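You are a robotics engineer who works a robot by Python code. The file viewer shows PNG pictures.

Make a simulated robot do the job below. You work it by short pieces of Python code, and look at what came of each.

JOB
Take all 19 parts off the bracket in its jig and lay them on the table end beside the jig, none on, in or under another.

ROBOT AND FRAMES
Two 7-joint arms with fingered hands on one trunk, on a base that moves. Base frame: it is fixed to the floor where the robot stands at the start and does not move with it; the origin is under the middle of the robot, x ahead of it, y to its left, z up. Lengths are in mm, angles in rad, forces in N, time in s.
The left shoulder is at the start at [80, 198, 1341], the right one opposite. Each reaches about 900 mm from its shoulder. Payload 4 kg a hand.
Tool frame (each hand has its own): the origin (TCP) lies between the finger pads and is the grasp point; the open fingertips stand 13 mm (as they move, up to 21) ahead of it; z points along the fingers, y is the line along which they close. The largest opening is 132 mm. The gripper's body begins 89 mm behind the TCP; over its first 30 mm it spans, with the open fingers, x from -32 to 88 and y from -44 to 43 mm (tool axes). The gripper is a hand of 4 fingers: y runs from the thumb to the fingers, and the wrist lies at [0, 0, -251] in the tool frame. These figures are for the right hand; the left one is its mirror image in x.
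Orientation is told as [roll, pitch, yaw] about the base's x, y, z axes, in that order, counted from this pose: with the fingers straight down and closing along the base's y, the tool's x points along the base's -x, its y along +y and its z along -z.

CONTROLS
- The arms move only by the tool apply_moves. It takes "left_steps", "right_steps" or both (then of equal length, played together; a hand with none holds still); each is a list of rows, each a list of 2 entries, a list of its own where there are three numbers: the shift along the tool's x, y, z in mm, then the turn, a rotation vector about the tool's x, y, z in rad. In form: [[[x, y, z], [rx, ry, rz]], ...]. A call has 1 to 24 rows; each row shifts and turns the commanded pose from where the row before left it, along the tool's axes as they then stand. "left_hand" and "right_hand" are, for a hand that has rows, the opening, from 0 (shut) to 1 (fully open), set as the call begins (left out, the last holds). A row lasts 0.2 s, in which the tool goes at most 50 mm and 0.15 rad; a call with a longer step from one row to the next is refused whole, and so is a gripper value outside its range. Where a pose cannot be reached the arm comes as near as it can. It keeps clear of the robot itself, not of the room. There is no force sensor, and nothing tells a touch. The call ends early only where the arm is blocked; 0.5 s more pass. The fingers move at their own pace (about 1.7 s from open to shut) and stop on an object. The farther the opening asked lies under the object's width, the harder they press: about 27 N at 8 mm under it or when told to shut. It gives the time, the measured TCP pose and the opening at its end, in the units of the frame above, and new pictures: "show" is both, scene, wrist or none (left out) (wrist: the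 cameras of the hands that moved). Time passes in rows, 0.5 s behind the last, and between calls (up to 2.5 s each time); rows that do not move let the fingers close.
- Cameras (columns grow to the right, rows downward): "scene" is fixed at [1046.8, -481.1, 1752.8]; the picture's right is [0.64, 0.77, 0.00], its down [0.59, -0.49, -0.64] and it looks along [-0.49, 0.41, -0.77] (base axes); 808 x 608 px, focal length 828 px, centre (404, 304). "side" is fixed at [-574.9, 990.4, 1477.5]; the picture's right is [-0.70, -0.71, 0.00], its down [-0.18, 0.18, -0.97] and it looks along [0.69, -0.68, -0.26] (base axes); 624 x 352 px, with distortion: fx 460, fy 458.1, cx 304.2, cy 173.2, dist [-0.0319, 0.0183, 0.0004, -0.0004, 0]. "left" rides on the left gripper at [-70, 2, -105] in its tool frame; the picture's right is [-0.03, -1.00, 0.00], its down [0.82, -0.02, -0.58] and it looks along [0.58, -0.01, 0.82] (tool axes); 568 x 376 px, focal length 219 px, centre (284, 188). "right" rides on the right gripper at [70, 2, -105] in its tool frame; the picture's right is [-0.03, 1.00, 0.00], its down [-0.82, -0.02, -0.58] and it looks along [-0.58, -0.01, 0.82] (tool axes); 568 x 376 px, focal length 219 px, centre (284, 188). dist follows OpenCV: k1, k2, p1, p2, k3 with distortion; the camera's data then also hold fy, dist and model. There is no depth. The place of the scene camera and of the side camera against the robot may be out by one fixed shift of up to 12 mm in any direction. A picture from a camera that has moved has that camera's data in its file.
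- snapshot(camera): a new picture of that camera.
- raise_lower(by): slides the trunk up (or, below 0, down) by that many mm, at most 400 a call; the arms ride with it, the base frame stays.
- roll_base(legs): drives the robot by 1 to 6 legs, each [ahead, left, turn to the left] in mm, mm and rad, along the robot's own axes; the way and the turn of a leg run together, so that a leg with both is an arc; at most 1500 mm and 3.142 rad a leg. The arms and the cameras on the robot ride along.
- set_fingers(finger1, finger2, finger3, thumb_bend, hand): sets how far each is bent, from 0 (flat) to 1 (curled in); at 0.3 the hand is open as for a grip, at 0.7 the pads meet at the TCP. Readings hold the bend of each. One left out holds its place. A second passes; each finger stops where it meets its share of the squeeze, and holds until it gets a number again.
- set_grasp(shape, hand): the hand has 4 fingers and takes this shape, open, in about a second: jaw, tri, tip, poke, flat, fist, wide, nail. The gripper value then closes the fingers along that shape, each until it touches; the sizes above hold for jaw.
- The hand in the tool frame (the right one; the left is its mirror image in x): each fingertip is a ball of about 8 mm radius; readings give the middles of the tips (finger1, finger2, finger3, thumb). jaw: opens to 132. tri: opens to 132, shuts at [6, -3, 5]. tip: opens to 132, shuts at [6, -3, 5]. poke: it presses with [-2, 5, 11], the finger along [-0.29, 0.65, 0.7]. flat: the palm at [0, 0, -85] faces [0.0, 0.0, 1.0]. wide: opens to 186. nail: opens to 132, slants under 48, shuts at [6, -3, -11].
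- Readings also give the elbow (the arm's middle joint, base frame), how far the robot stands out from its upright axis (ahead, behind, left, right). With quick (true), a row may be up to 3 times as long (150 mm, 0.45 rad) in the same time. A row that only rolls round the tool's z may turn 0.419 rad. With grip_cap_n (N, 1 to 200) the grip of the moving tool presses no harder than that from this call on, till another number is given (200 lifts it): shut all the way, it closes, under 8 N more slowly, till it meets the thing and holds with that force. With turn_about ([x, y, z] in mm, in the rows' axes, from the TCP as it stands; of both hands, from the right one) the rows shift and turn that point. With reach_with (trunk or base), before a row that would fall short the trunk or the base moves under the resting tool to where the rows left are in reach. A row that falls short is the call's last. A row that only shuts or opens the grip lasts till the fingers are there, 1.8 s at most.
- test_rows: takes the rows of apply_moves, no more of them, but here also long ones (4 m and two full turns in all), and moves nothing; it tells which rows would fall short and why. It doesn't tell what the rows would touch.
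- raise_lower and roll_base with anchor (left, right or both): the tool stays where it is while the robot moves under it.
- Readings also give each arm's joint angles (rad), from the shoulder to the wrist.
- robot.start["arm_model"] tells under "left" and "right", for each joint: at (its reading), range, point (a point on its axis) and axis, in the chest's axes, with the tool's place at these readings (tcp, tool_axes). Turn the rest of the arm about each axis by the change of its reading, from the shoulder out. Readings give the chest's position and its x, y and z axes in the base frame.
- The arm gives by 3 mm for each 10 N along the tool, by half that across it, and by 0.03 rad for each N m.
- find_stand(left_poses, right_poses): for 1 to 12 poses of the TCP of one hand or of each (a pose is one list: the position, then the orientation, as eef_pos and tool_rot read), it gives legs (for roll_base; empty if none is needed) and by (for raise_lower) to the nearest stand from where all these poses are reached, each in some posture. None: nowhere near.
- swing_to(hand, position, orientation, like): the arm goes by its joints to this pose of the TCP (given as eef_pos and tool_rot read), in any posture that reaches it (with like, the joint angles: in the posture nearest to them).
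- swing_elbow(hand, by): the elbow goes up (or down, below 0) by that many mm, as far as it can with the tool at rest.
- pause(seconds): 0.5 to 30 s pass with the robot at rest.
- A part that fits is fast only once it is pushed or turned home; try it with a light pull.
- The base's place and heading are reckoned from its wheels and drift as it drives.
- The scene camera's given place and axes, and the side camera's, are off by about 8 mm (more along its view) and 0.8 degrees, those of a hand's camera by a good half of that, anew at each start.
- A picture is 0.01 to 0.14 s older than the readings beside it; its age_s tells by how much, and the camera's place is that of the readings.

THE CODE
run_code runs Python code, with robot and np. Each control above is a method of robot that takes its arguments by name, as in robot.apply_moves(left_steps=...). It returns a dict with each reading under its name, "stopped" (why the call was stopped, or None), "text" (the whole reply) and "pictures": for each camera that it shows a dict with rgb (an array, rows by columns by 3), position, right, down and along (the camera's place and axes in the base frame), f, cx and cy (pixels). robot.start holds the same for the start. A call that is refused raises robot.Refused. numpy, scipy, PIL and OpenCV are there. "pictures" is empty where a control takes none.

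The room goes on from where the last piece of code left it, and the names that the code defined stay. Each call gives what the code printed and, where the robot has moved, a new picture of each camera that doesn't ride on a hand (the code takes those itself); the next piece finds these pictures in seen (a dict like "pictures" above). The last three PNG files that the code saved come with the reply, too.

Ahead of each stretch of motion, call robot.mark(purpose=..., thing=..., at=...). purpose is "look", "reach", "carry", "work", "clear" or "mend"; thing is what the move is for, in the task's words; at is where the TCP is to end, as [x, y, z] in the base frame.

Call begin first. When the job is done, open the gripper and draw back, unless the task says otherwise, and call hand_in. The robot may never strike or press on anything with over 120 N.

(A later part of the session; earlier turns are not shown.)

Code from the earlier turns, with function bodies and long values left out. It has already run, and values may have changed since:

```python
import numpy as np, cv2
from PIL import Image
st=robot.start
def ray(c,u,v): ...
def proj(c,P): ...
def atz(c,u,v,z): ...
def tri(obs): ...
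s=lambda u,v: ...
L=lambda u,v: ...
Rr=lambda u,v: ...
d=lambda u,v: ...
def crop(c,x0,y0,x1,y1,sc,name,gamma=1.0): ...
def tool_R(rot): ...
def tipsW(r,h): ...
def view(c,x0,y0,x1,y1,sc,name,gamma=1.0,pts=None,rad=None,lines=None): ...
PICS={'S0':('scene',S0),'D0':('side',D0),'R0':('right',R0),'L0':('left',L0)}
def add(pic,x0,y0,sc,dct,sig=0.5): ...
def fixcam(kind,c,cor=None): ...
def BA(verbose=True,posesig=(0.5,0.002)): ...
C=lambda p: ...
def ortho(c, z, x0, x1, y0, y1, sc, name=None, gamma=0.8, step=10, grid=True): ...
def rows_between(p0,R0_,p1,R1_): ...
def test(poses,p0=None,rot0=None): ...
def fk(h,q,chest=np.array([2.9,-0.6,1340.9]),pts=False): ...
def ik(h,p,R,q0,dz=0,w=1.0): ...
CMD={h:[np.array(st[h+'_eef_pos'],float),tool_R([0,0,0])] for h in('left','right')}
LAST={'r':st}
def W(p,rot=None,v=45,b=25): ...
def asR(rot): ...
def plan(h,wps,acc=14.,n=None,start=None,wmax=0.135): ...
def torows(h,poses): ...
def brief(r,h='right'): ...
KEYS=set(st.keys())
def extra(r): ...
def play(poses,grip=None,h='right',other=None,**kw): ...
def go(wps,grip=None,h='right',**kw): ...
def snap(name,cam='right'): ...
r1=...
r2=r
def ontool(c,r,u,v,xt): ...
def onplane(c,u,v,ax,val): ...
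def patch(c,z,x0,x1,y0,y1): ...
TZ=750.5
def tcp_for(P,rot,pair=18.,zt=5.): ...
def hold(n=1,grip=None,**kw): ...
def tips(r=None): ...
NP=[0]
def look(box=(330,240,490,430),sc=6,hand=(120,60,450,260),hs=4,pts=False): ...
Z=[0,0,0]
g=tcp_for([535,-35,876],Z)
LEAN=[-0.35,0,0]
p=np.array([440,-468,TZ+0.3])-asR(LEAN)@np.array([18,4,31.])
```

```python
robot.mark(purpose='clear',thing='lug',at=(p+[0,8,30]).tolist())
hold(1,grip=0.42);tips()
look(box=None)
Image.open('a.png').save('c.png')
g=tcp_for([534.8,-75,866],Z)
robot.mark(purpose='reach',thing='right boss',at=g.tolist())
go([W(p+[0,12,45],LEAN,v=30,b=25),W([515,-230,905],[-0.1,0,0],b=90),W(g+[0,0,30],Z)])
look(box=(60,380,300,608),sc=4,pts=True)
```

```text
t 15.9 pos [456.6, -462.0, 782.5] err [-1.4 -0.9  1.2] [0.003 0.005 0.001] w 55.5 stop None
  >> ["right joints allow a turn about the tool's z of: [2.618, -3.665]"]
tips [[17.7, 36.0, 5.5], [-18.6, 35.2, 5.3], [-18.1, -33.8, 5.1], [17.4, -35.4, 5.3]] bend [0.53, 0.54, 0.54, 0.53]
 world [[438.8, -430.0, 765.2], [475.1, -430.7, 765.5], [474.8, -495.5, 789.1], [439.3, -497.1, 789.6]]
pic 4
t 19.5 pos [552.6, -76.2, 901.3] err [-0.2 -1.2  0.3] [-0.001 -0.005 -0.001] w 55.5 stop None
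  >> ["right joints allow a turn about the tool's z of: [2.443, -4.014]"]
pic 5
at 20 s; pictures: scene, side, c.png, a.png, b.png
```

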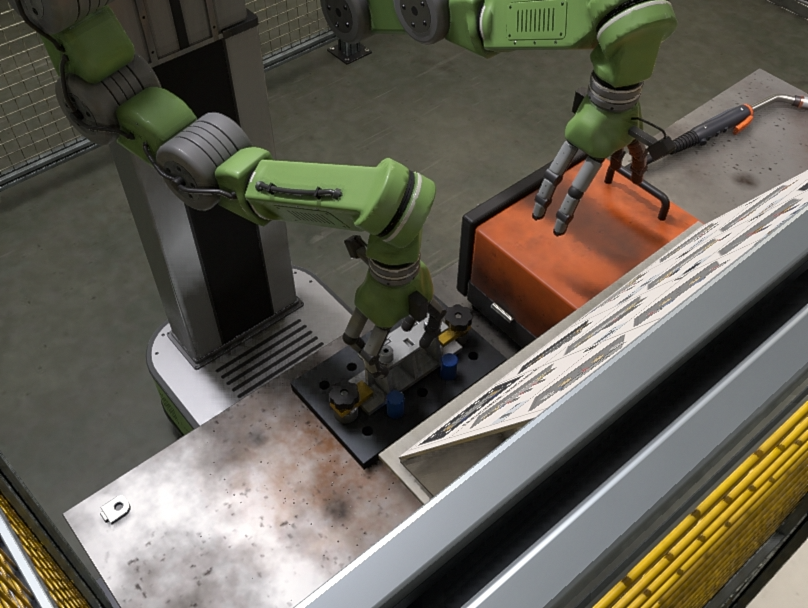

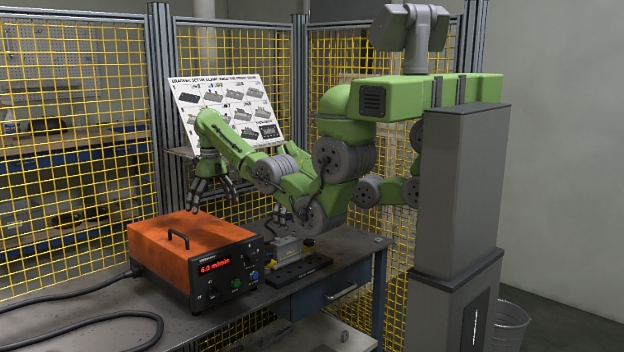

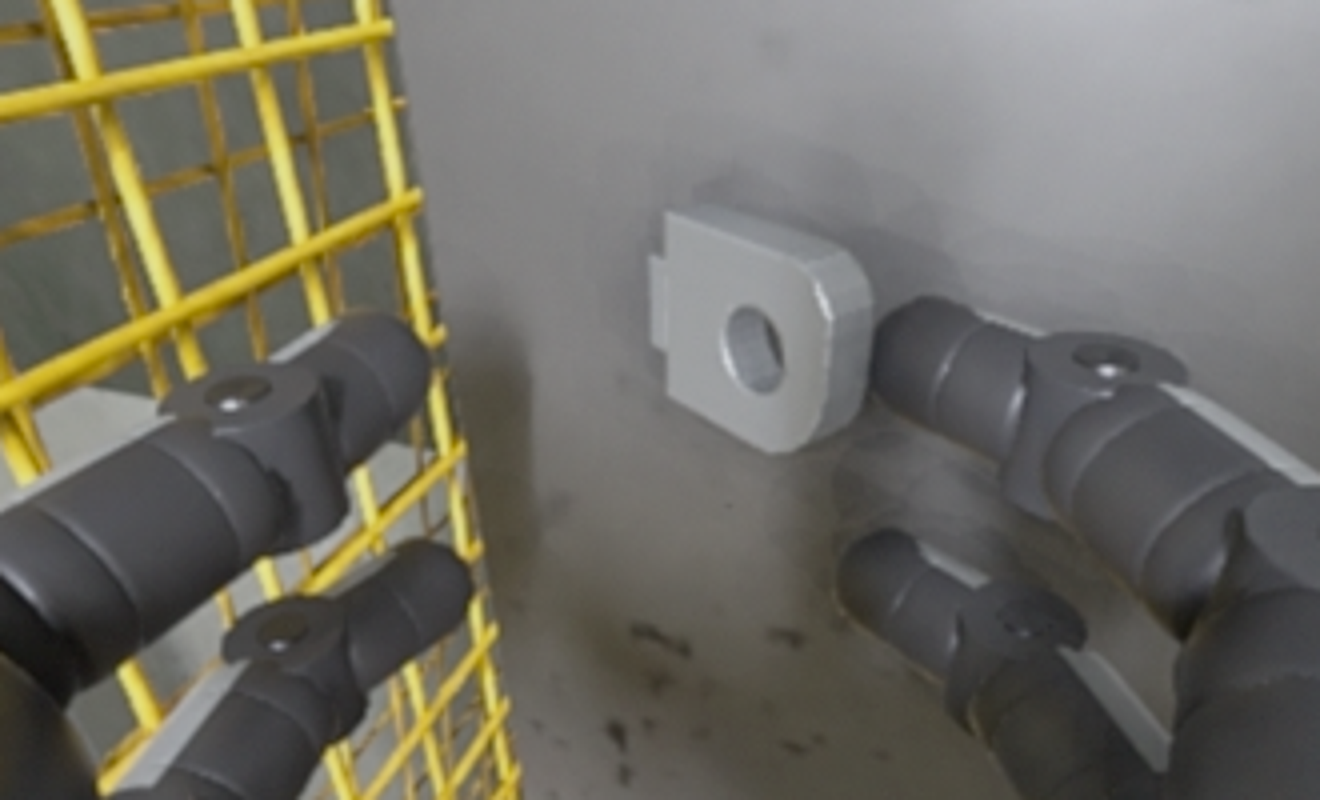

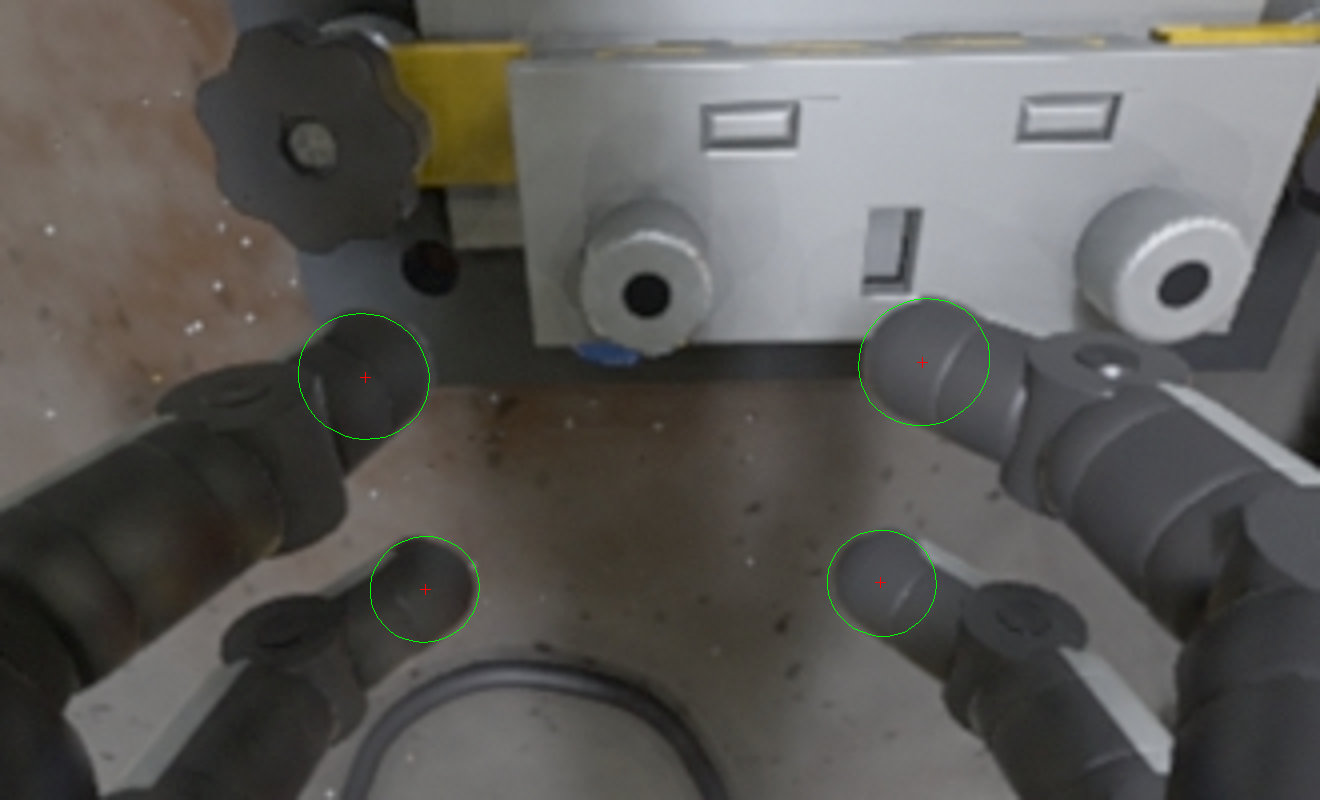

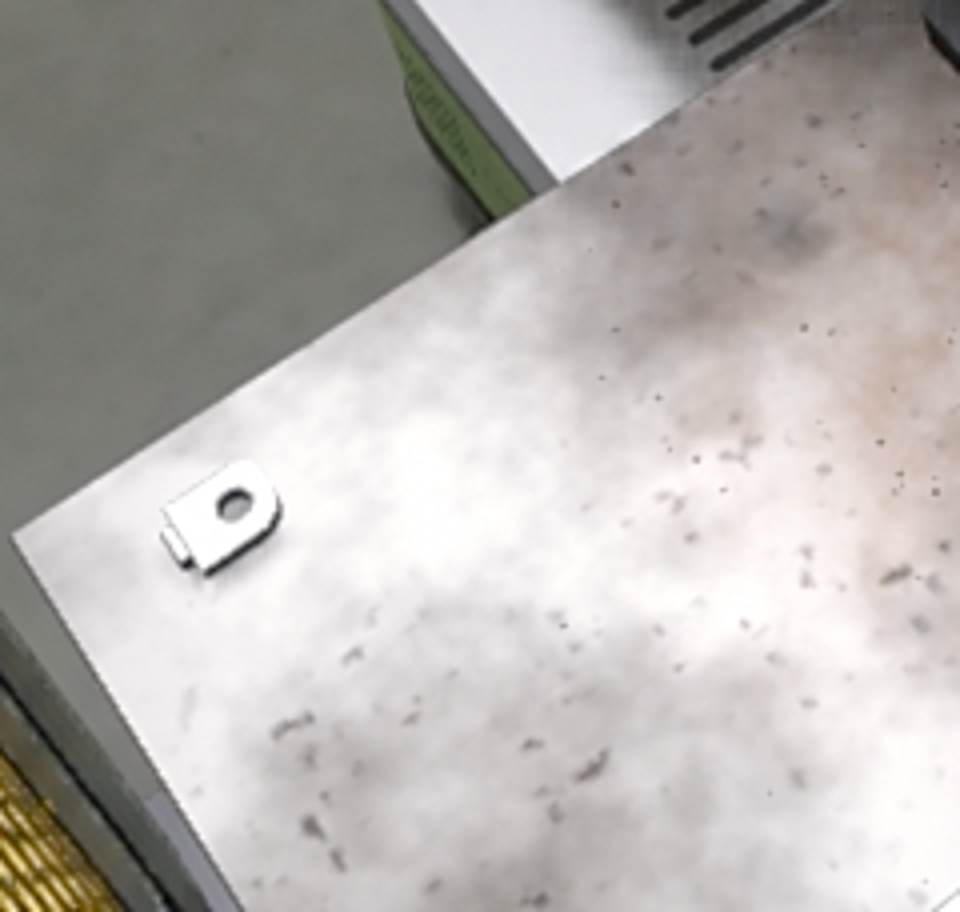

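```python
print('boss1 seen at',atz(LAST['cr'],120+647/4,60+295/4,872).round(1),'boss2',atz(LAST['cr'],120+1184/4,60+283/4,872).round(1))
c=PICS['r5'][1];R=CMD['right'][1];print((R.T@(c['position']-CMD['right'][0])).round(1))
KEYS.add("right joints allow a turn about the tool's z of");KEYS.add("left joints allow a turn about the tool's z of")
go([W(g+[0,0,12],Z,v=20,b=0),W(g,Z,v=8)],grip=0.24);tips()
look(box=None,pts=True);Image.open('a.png').save('c.png')
hold(1,grip=0);tips()
robot.mark(purpose='work',thing='right boss: pull it out of the top plate',at=(g+[0,0,24]).tolist())
r=go([W(g+[0,0,10],v=4,b=0),W(g+[0,0,24],v=10)]);tips()
look()
```

```text
boss1 seen at [534.5 -75.6 872. ] boss2 [534.5   4.2 872. ]
[  69.5   -1.  -103.7]
t 20.8 pos [551.8, -74.3, 872.7] err [-1.   0.7  1.7] [-0.001 -0.003 -0.001] w 28.9 stop None
tips [[17.5, 20.7, 5.9], [-17.6, 20.3, 3.7], [-17.9, -20.6, 3.6], [18.6, -22.6, 5.4]] bend [0.62, 0.63, 0.63, 0.61]
 world [[534.3, -53.6, 866.7], [569.4, -54.0, 869.0], [569.7, -94.9, 869.2], [533.2, -96.9, 867.3]]
pic 6
t 22.1 pos [551.9, -74.5, 872.6] err [-0.9  0.5  1.6] [-0.001 -0.003 -0.001] w 9.8 stop None
tips [[16.9, 17.6, 5.5], [-17.7, 8.2, 6.2], [-17.9, -7.6, 5.6], [17.8, -17.5, 5.4]] bend [0.64, 0.7, 0.7, 0.65]
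 world [[535.0, -56.9, 867.0], [569.6, -66.3, 866.4], [569.8, -82.1, 867.1], [534.1, -92.0, 867.2]]
t 23.5 pos [551.9, -74.8, 895.5] err [-0.9  0.2  0.5] [-0.001 -0.005 -0.001] w 9.8 stop None
tips [[17.8, 15.2, 4.4], [-17.3, 5.1, 4.2], [-18.0, -3.9, 3.9], [18.3, -13.6, 4.0]] bend [0.66, 0.72, 0.72, 0.65]
 world [[534.1, -59.6, 891.0], [569.2, -69.7, 891.4], [569.9, -78.7, 891.7], [533.6, -88.4, 891.4]]
pic 7
at 24 s; pictures: scene, side, c.png, a.png, b.png
```

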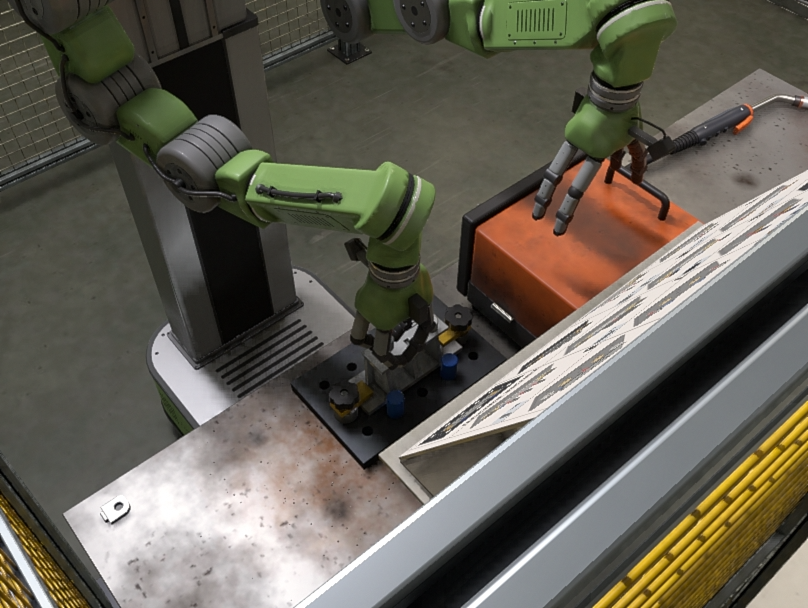

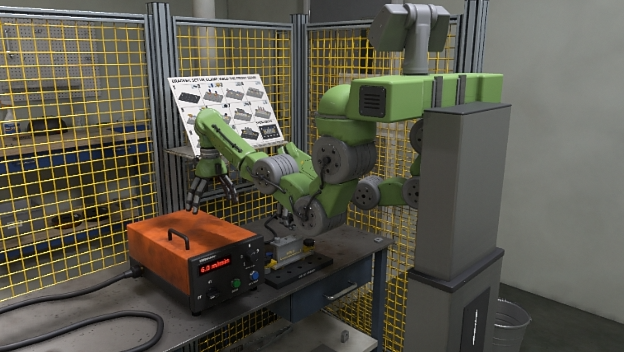

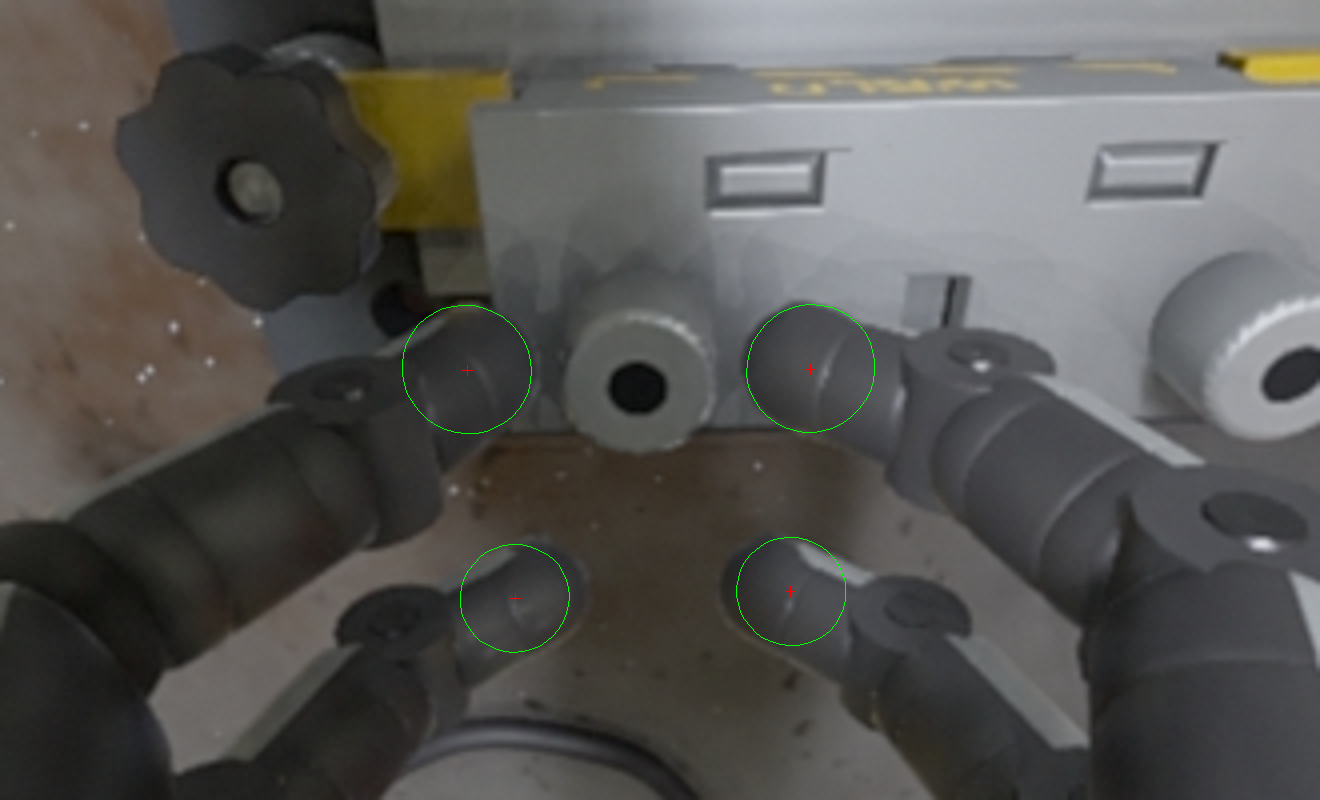

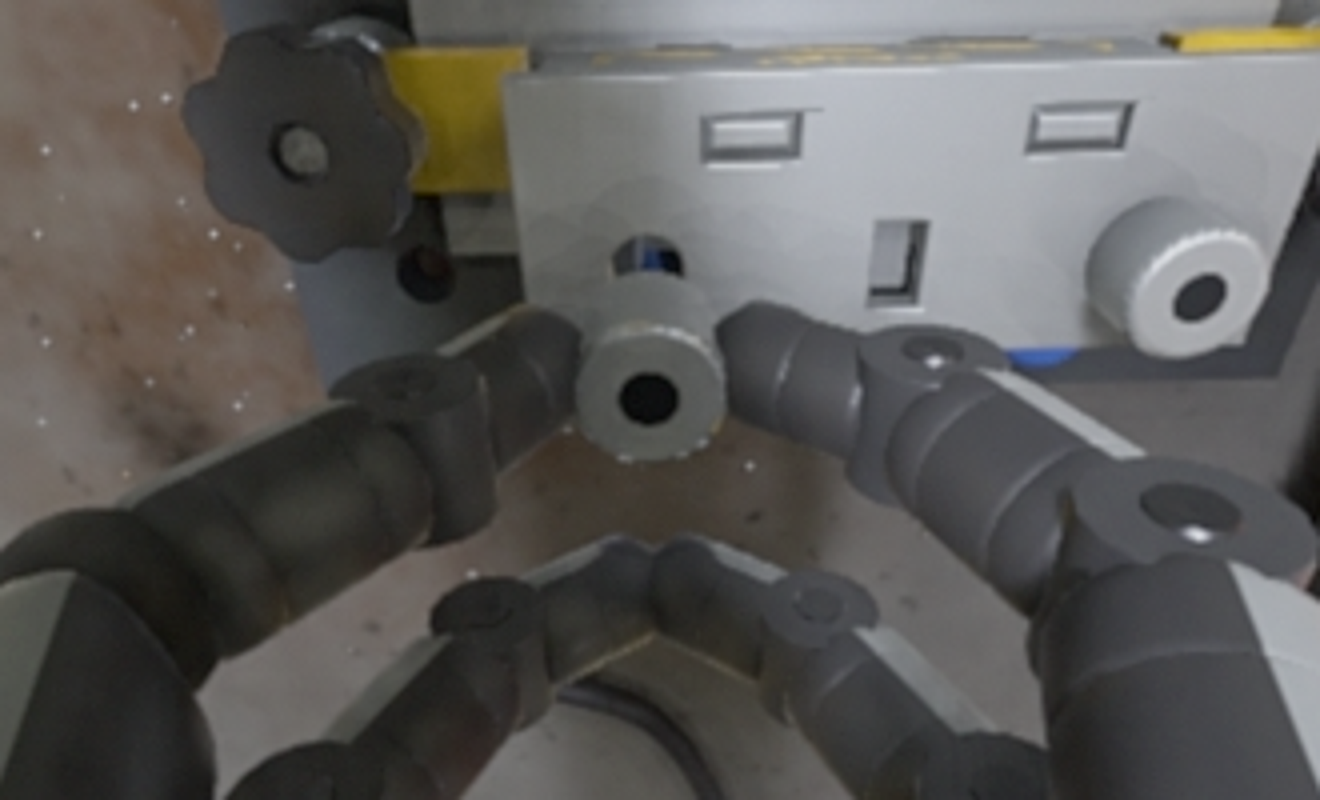

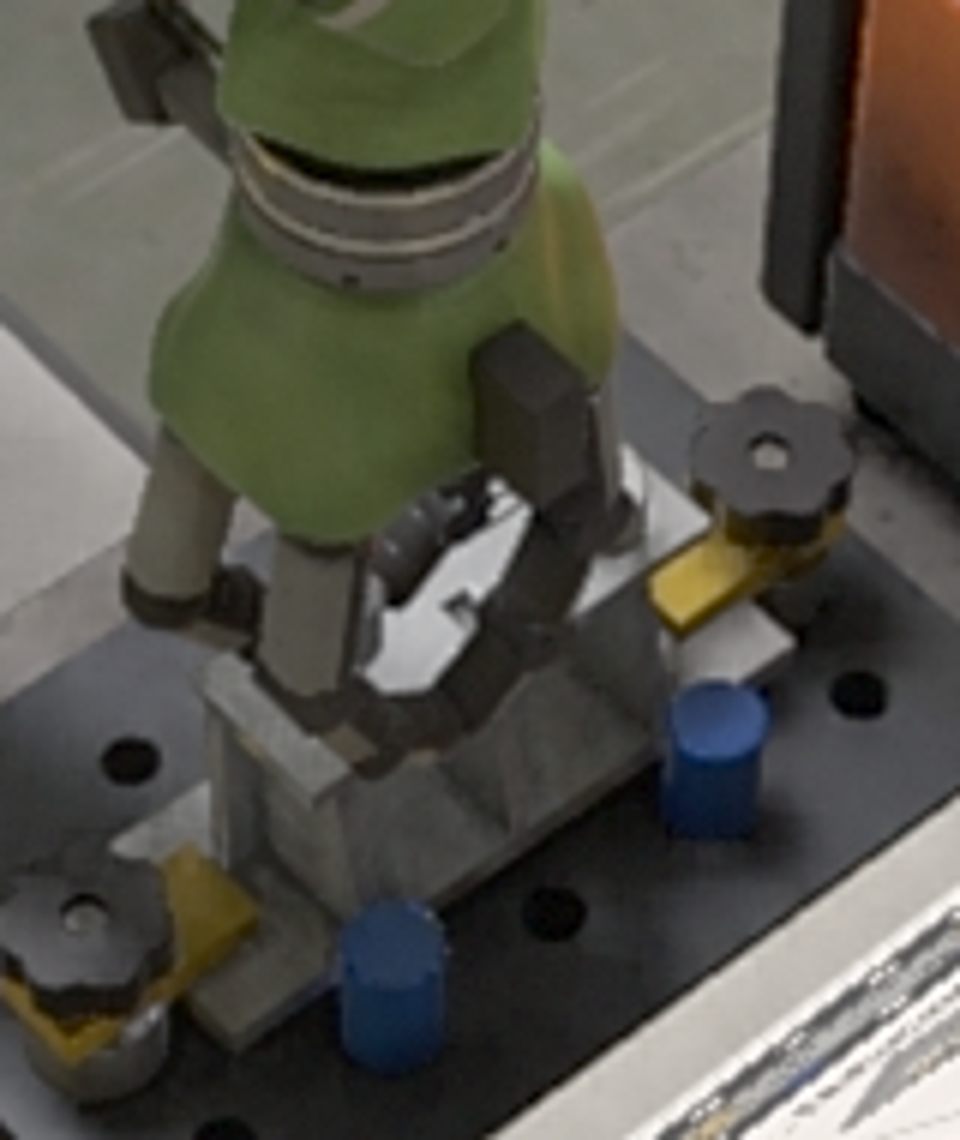

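```python
p=tcp_for([538,-447,TZ+14.6],Z)
robot.mark(purpose='carry',thing='right boss',at=p.tolist())
go([W([553,-110,905],Z,b=20),W([555,-260,880],Z,b=90),W(p+[0,0,28],Z,b=25),W(p,Z,v=8)]);tips()
look(box=None);Image.open('a.png').save('c.png')
robot.mark(purpose='clear',thing='right boss',at=(p+[0,0,35]).tolist())
hold(1,grip=0.25);tips()
look(box=(60,440,240,608),sc=5)
```

```text
t 27.5 pos [555.7, -446.9, 772.4] err [-0.3  0.1  2.3] [-0.001 -0.005 -0.001] w 9.7 stop None
tips [[17.8, 15.2, 4.4], [-17.3, 5.1, 4.2], [-18.0, -3.9, 3.9], [18.3, -13.6, 4.0]] bend [0.66, 0.72, 0.72, 0.65]
 world [[537.9, -431.7, 767.9], [573.0, -441.8, 768.3], [573.7, -450.8, 768.6], [537.4, -460.5, 768.3]]
pic 8
t 29.0 pos [555.7, -446.8, 772.6] err [-0.3  0.2  2.5] [ 0.001 -0.003 -0.001] w 33.4 stop None
tips [[17.5, 24.3, 5.1], [-18.3, 24.3, 6.1], [-18.1, -23.7, 5.7], [18.2, -24.8, 5.0]] bend [0.6, 0.6, 0.6, 0.6]
 world [[538.2, -422.5, 767.5], [574.0, -422.5, 766.6], [573.8, -470.5, 766.9], [537.5, -471.6, 767.5]]
pic 9
at 29 s; pictures: scene, side, c.png, a.png, b.png
```

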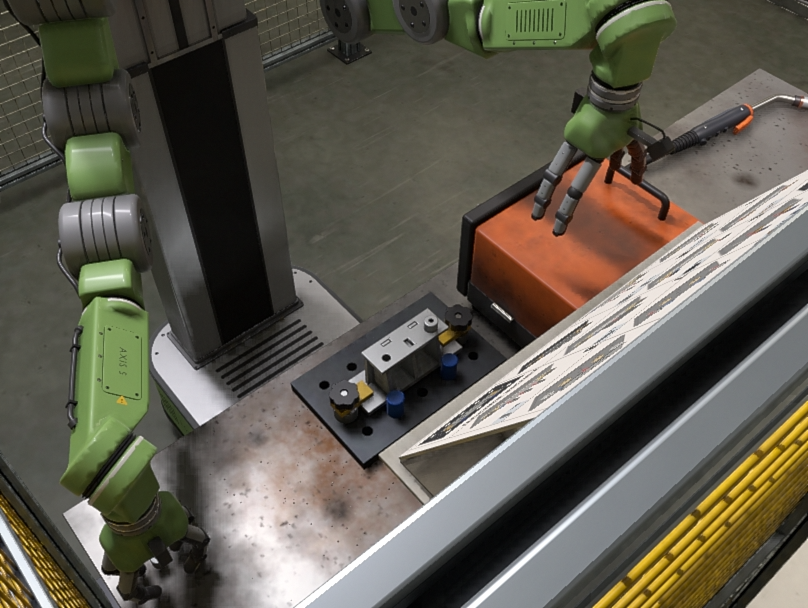

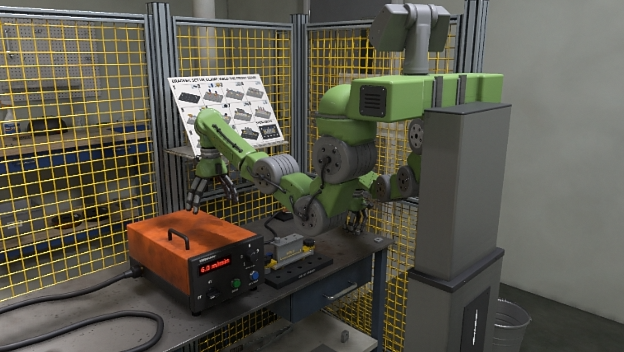

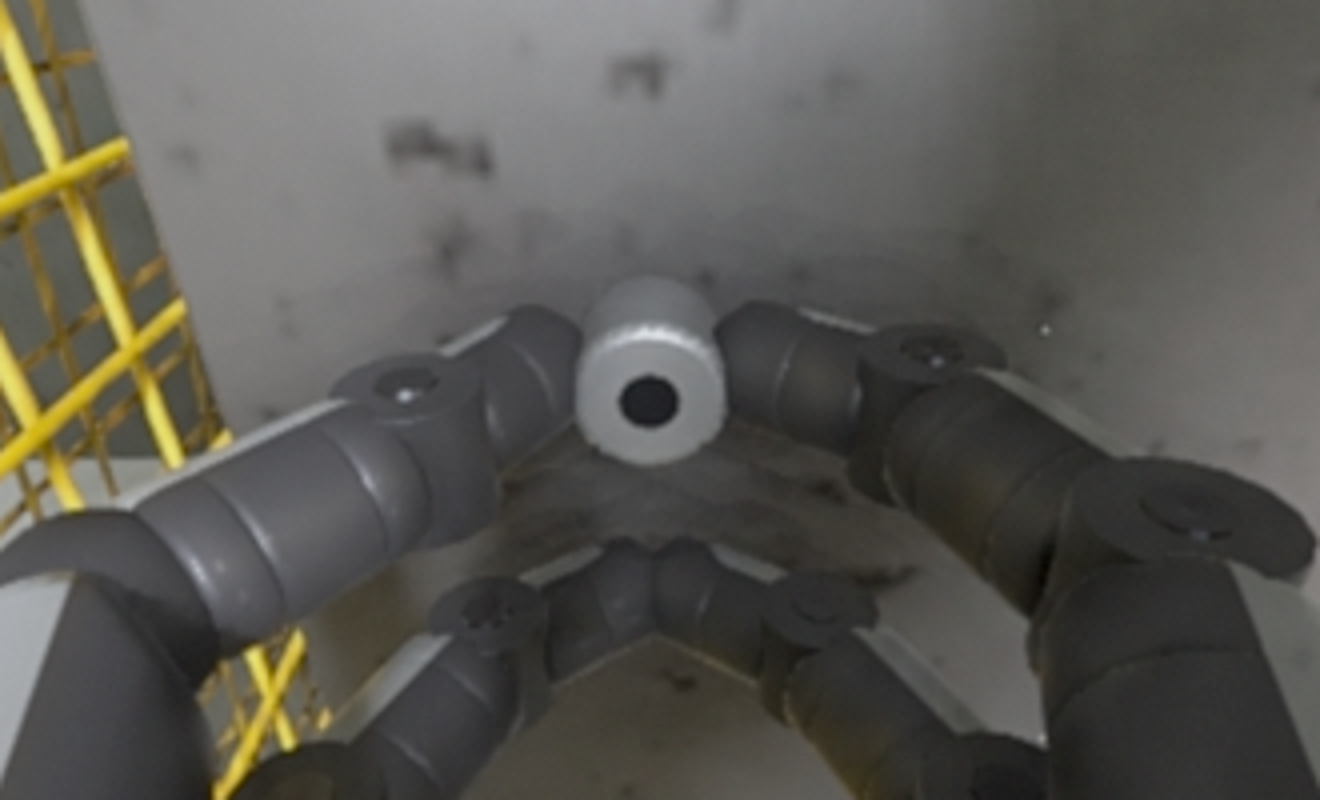

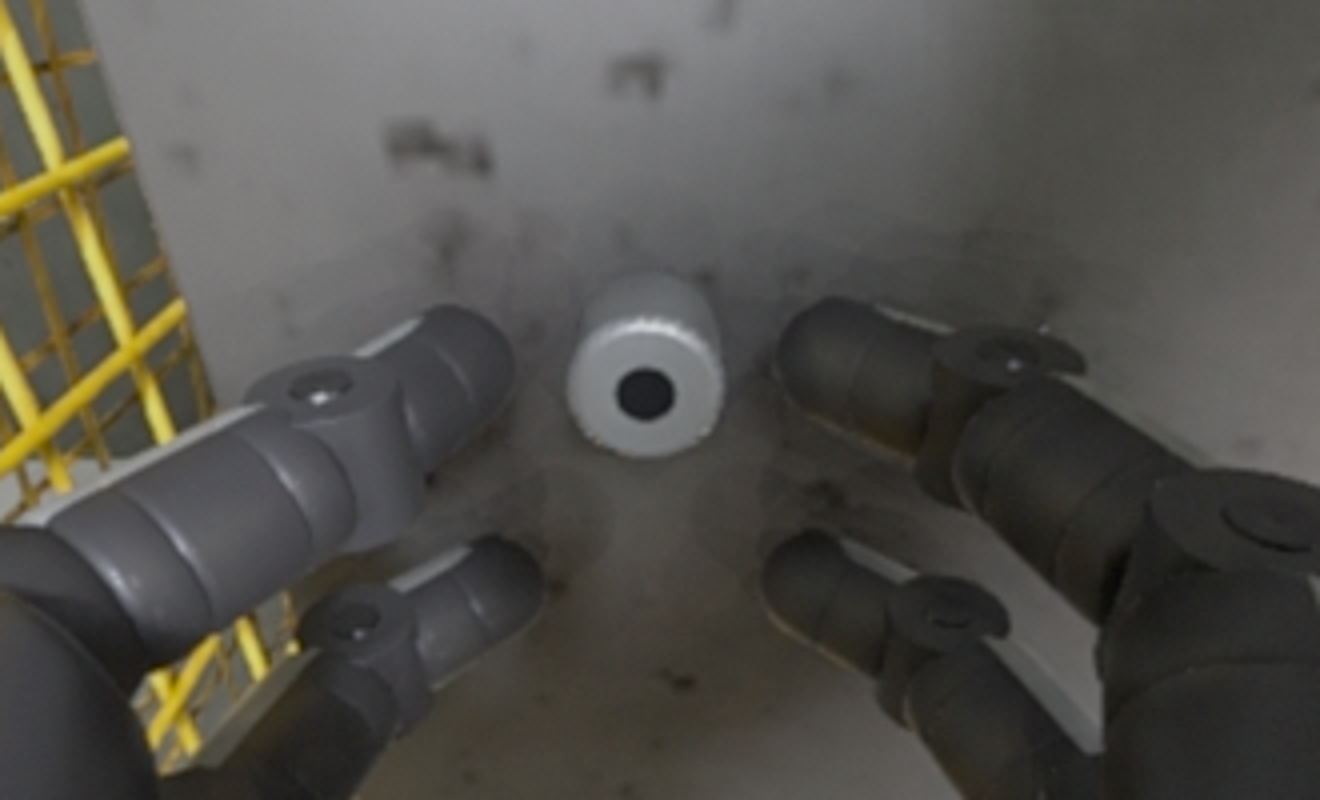

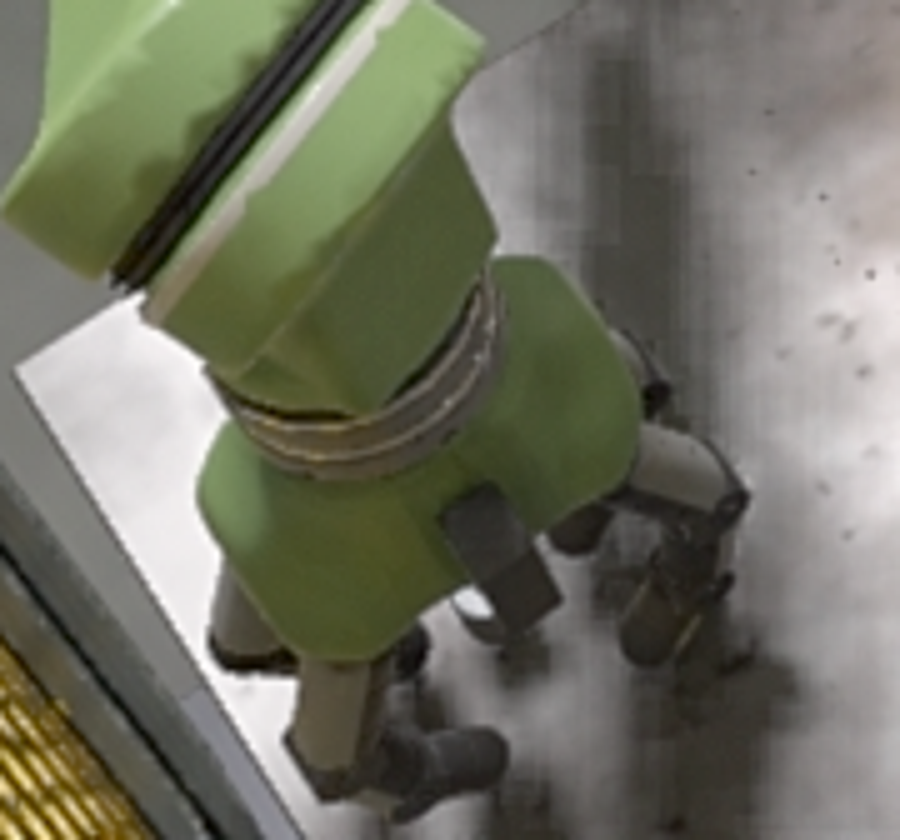

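```python
g=tcp_for([534.7,4.7,865.5],Z)
robot.mark(purpose='reach',thing='left boss',at=g.tolist())
go([W(p+[0,0,45],Z,v=25,b=18),W([555,-220,895],Z,b=90),W(g+[0,0,34],Z,b=18),W(g,Z,v=9)]);tips()
look(box=None,pts=True);Image.open('a.png').save('c.png')
hold(2,grip=0);tips()
robot.mark(purpose='work',thing='left boss: pull it out of the top plate',at=(g+[0,0,24]).tolist())
r=go([W(g+[0,0,10],v=4,b=0),W(g+[0,0,24],v=10)]);tips()
look(box=None)
```

```text
t 33.7 pos [553.0, 5.1, 872.2] err [0.3 0.4 1.7] [-0.001 -0.003 -0.001] w 33.5 stop None
tips [[17.5, 24.3, 5.1], [-18.3, 24.3, 6.1], [-17.9, -25.6, 4.9], [18.0, -23.7, 5.0]] bend [0.6, 0.6, 0.6, 0.6]
 world [[535.5, 29.4, 867.0], [571.3, 29.4, 866.1], [570.9, -20.5, 867.4], [535.0, -18.6, 867.2]]
pic 10
t 35.2 pos [553.0, 5.2, 872.1] err [0.3 0.5 1.6] [-0.001 -0.003 -0.001] w 11.9 stop None
tips [[18.1, 17.0, 5.7], [-18.7, 6.4, 4.7], [-17.6, -6.9, 5.5], [18.0, -17.5, 5.4]] bend [0.64, 0.7, 0.7, 0.64]
 world [[534.9, 22.2, 866.3], [571.7, 11.6, 867.4], [570.6, -1.7, 866.7], [535.0, -12.3, 866.7]]
t 36.7 pos [552.0, 5.7, 896.3] err [-0.7  1.   1.8] [-0.001 -0.003 -0.001] w 11.0 stop None
tips [[18.3, 15.3, 4.5], [-18.2, 5.4, 4.2], [-17.5, -5.7, 4.4], [17.8, -15.8, 4.8]] bend [0.66, 0.71, 0.71, 0.65]
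 world [[533.7, 21.0, 891.7], [570.2, 11.1, 892.1], [569.5, -0.0, 892.0], [534.2, -10.1, 891.5]]
pic 11
at 37 s; pictures: scene, side, c.png, a.png
```

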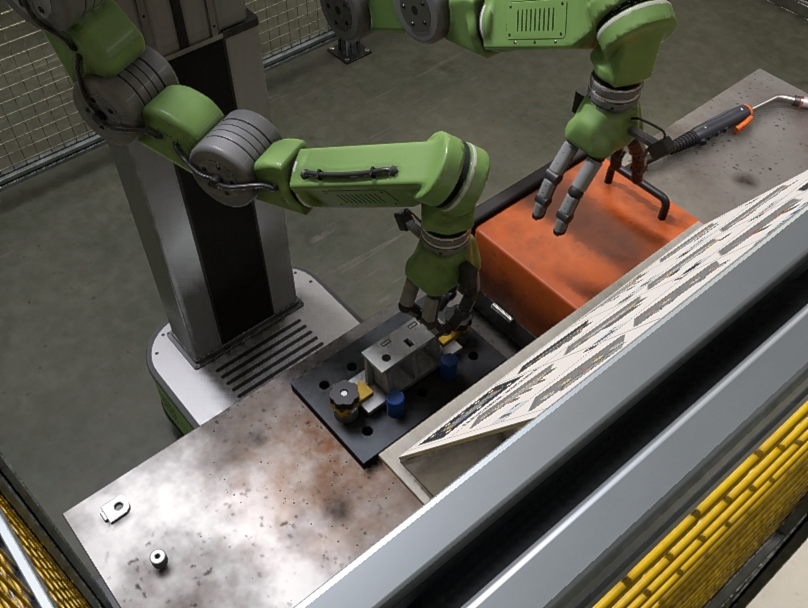

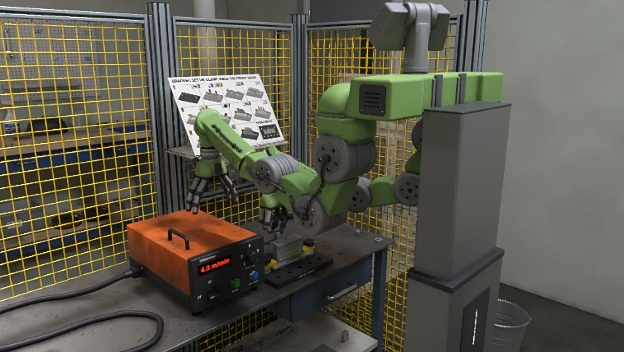

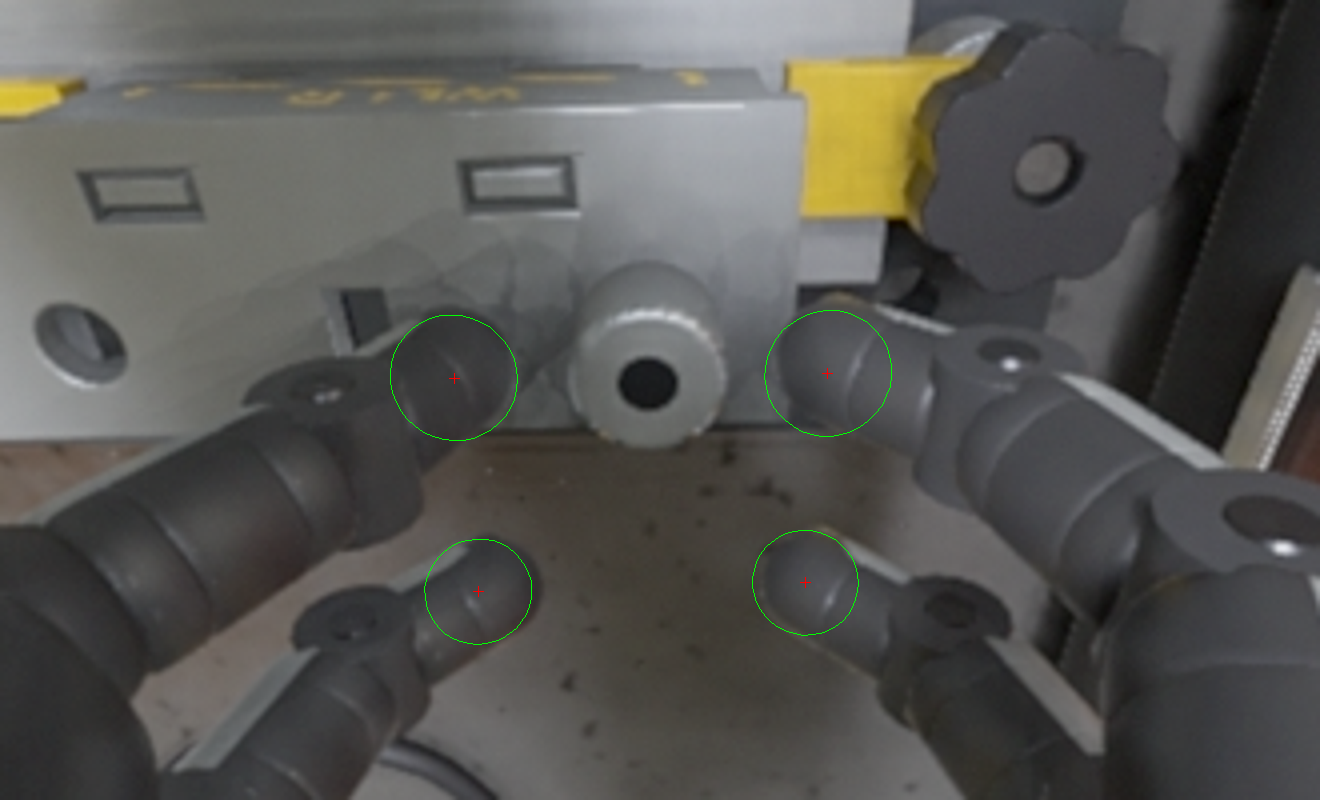

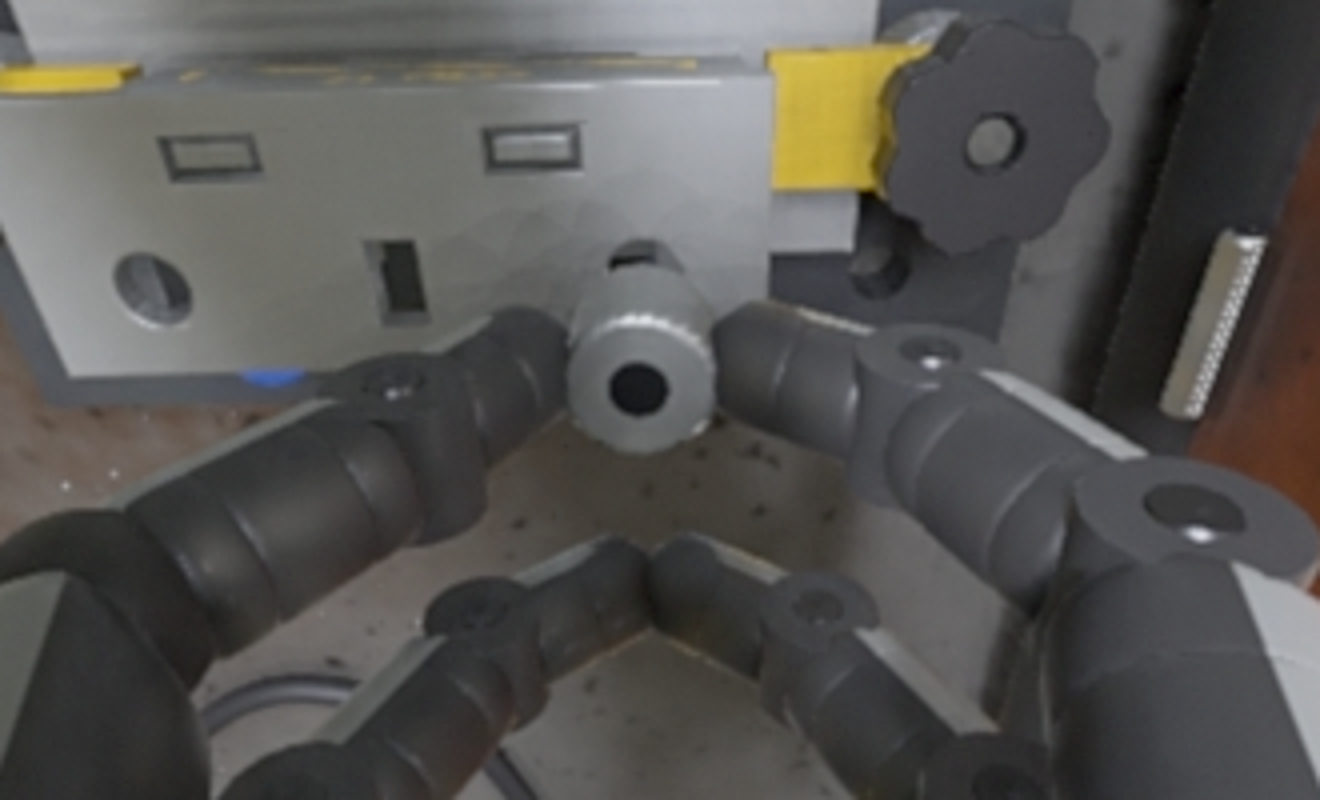

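```python
p=tcp_for([538,-393,TZ+13.8],Z)
robot.mark(purpose='carry',thing='left boss',at=p.tolist())
go([W([553,-30,903],Z,b=20),W([555,-230,890],Z,b=80),W(p+[0,0,30],Z,b=25),W(p,Z,v=8)])
robot.mark(purpose='clear',thing='left boss',at=(p+[0,0,35]).tolist())
hold(1,grip=0.23);tips()
look(box=None);Image.open('a.png').save('c.png')
Y90=[0,0,np.pi/2]
g=tcp_for([527.9,-35,853.5],Y90,pair=0)
robot.mark(purpose='reach',thing='top plate',at=g.tolist())
go([W(p+[0,0,45],Z,v=25,b=18),W([540,-200,885],[0,0,0.9],b=80),W(g+[0,0,30],Y90)])
look(hand=(0,0,568,376),hs=2.6,pts=True)
```

```text
t 41.0 pos [554.2, -393.0, 771.6] err [-1.8  0.   2.3] [-0.001 -0.005 -0.001] w 11.5 stop None
t 42.2 pos [554.6, -392.4, 769.6] err [-1.4  0.6  0.3] [-0.001 -0.003 -0.001] w 32.4 stop None
tips [[17.9, 23.4, 4.6], [-18.0, 22.5, 5.2], [-17.9, -22.0, 5.2], [18.7, -24.0, 5.0]] bend [0.61, 0.62, 0.62, 0.6]
 world [[536.7, -369.0, 764.9], [572.6, -369.9, 764.4], [572.5, -414.4, 764.5], [535.9, -416.4, 764.6]]
pic 12
t 46.6 pos [527.4, -36.2, 889.8] err [-0.5 -1.2  1.3] [ 0.001 -0.005 -0.001] w 31.5 stop None
pic 13
at 47 s; pictures: scene, side, c.png, a.png, b.png
```

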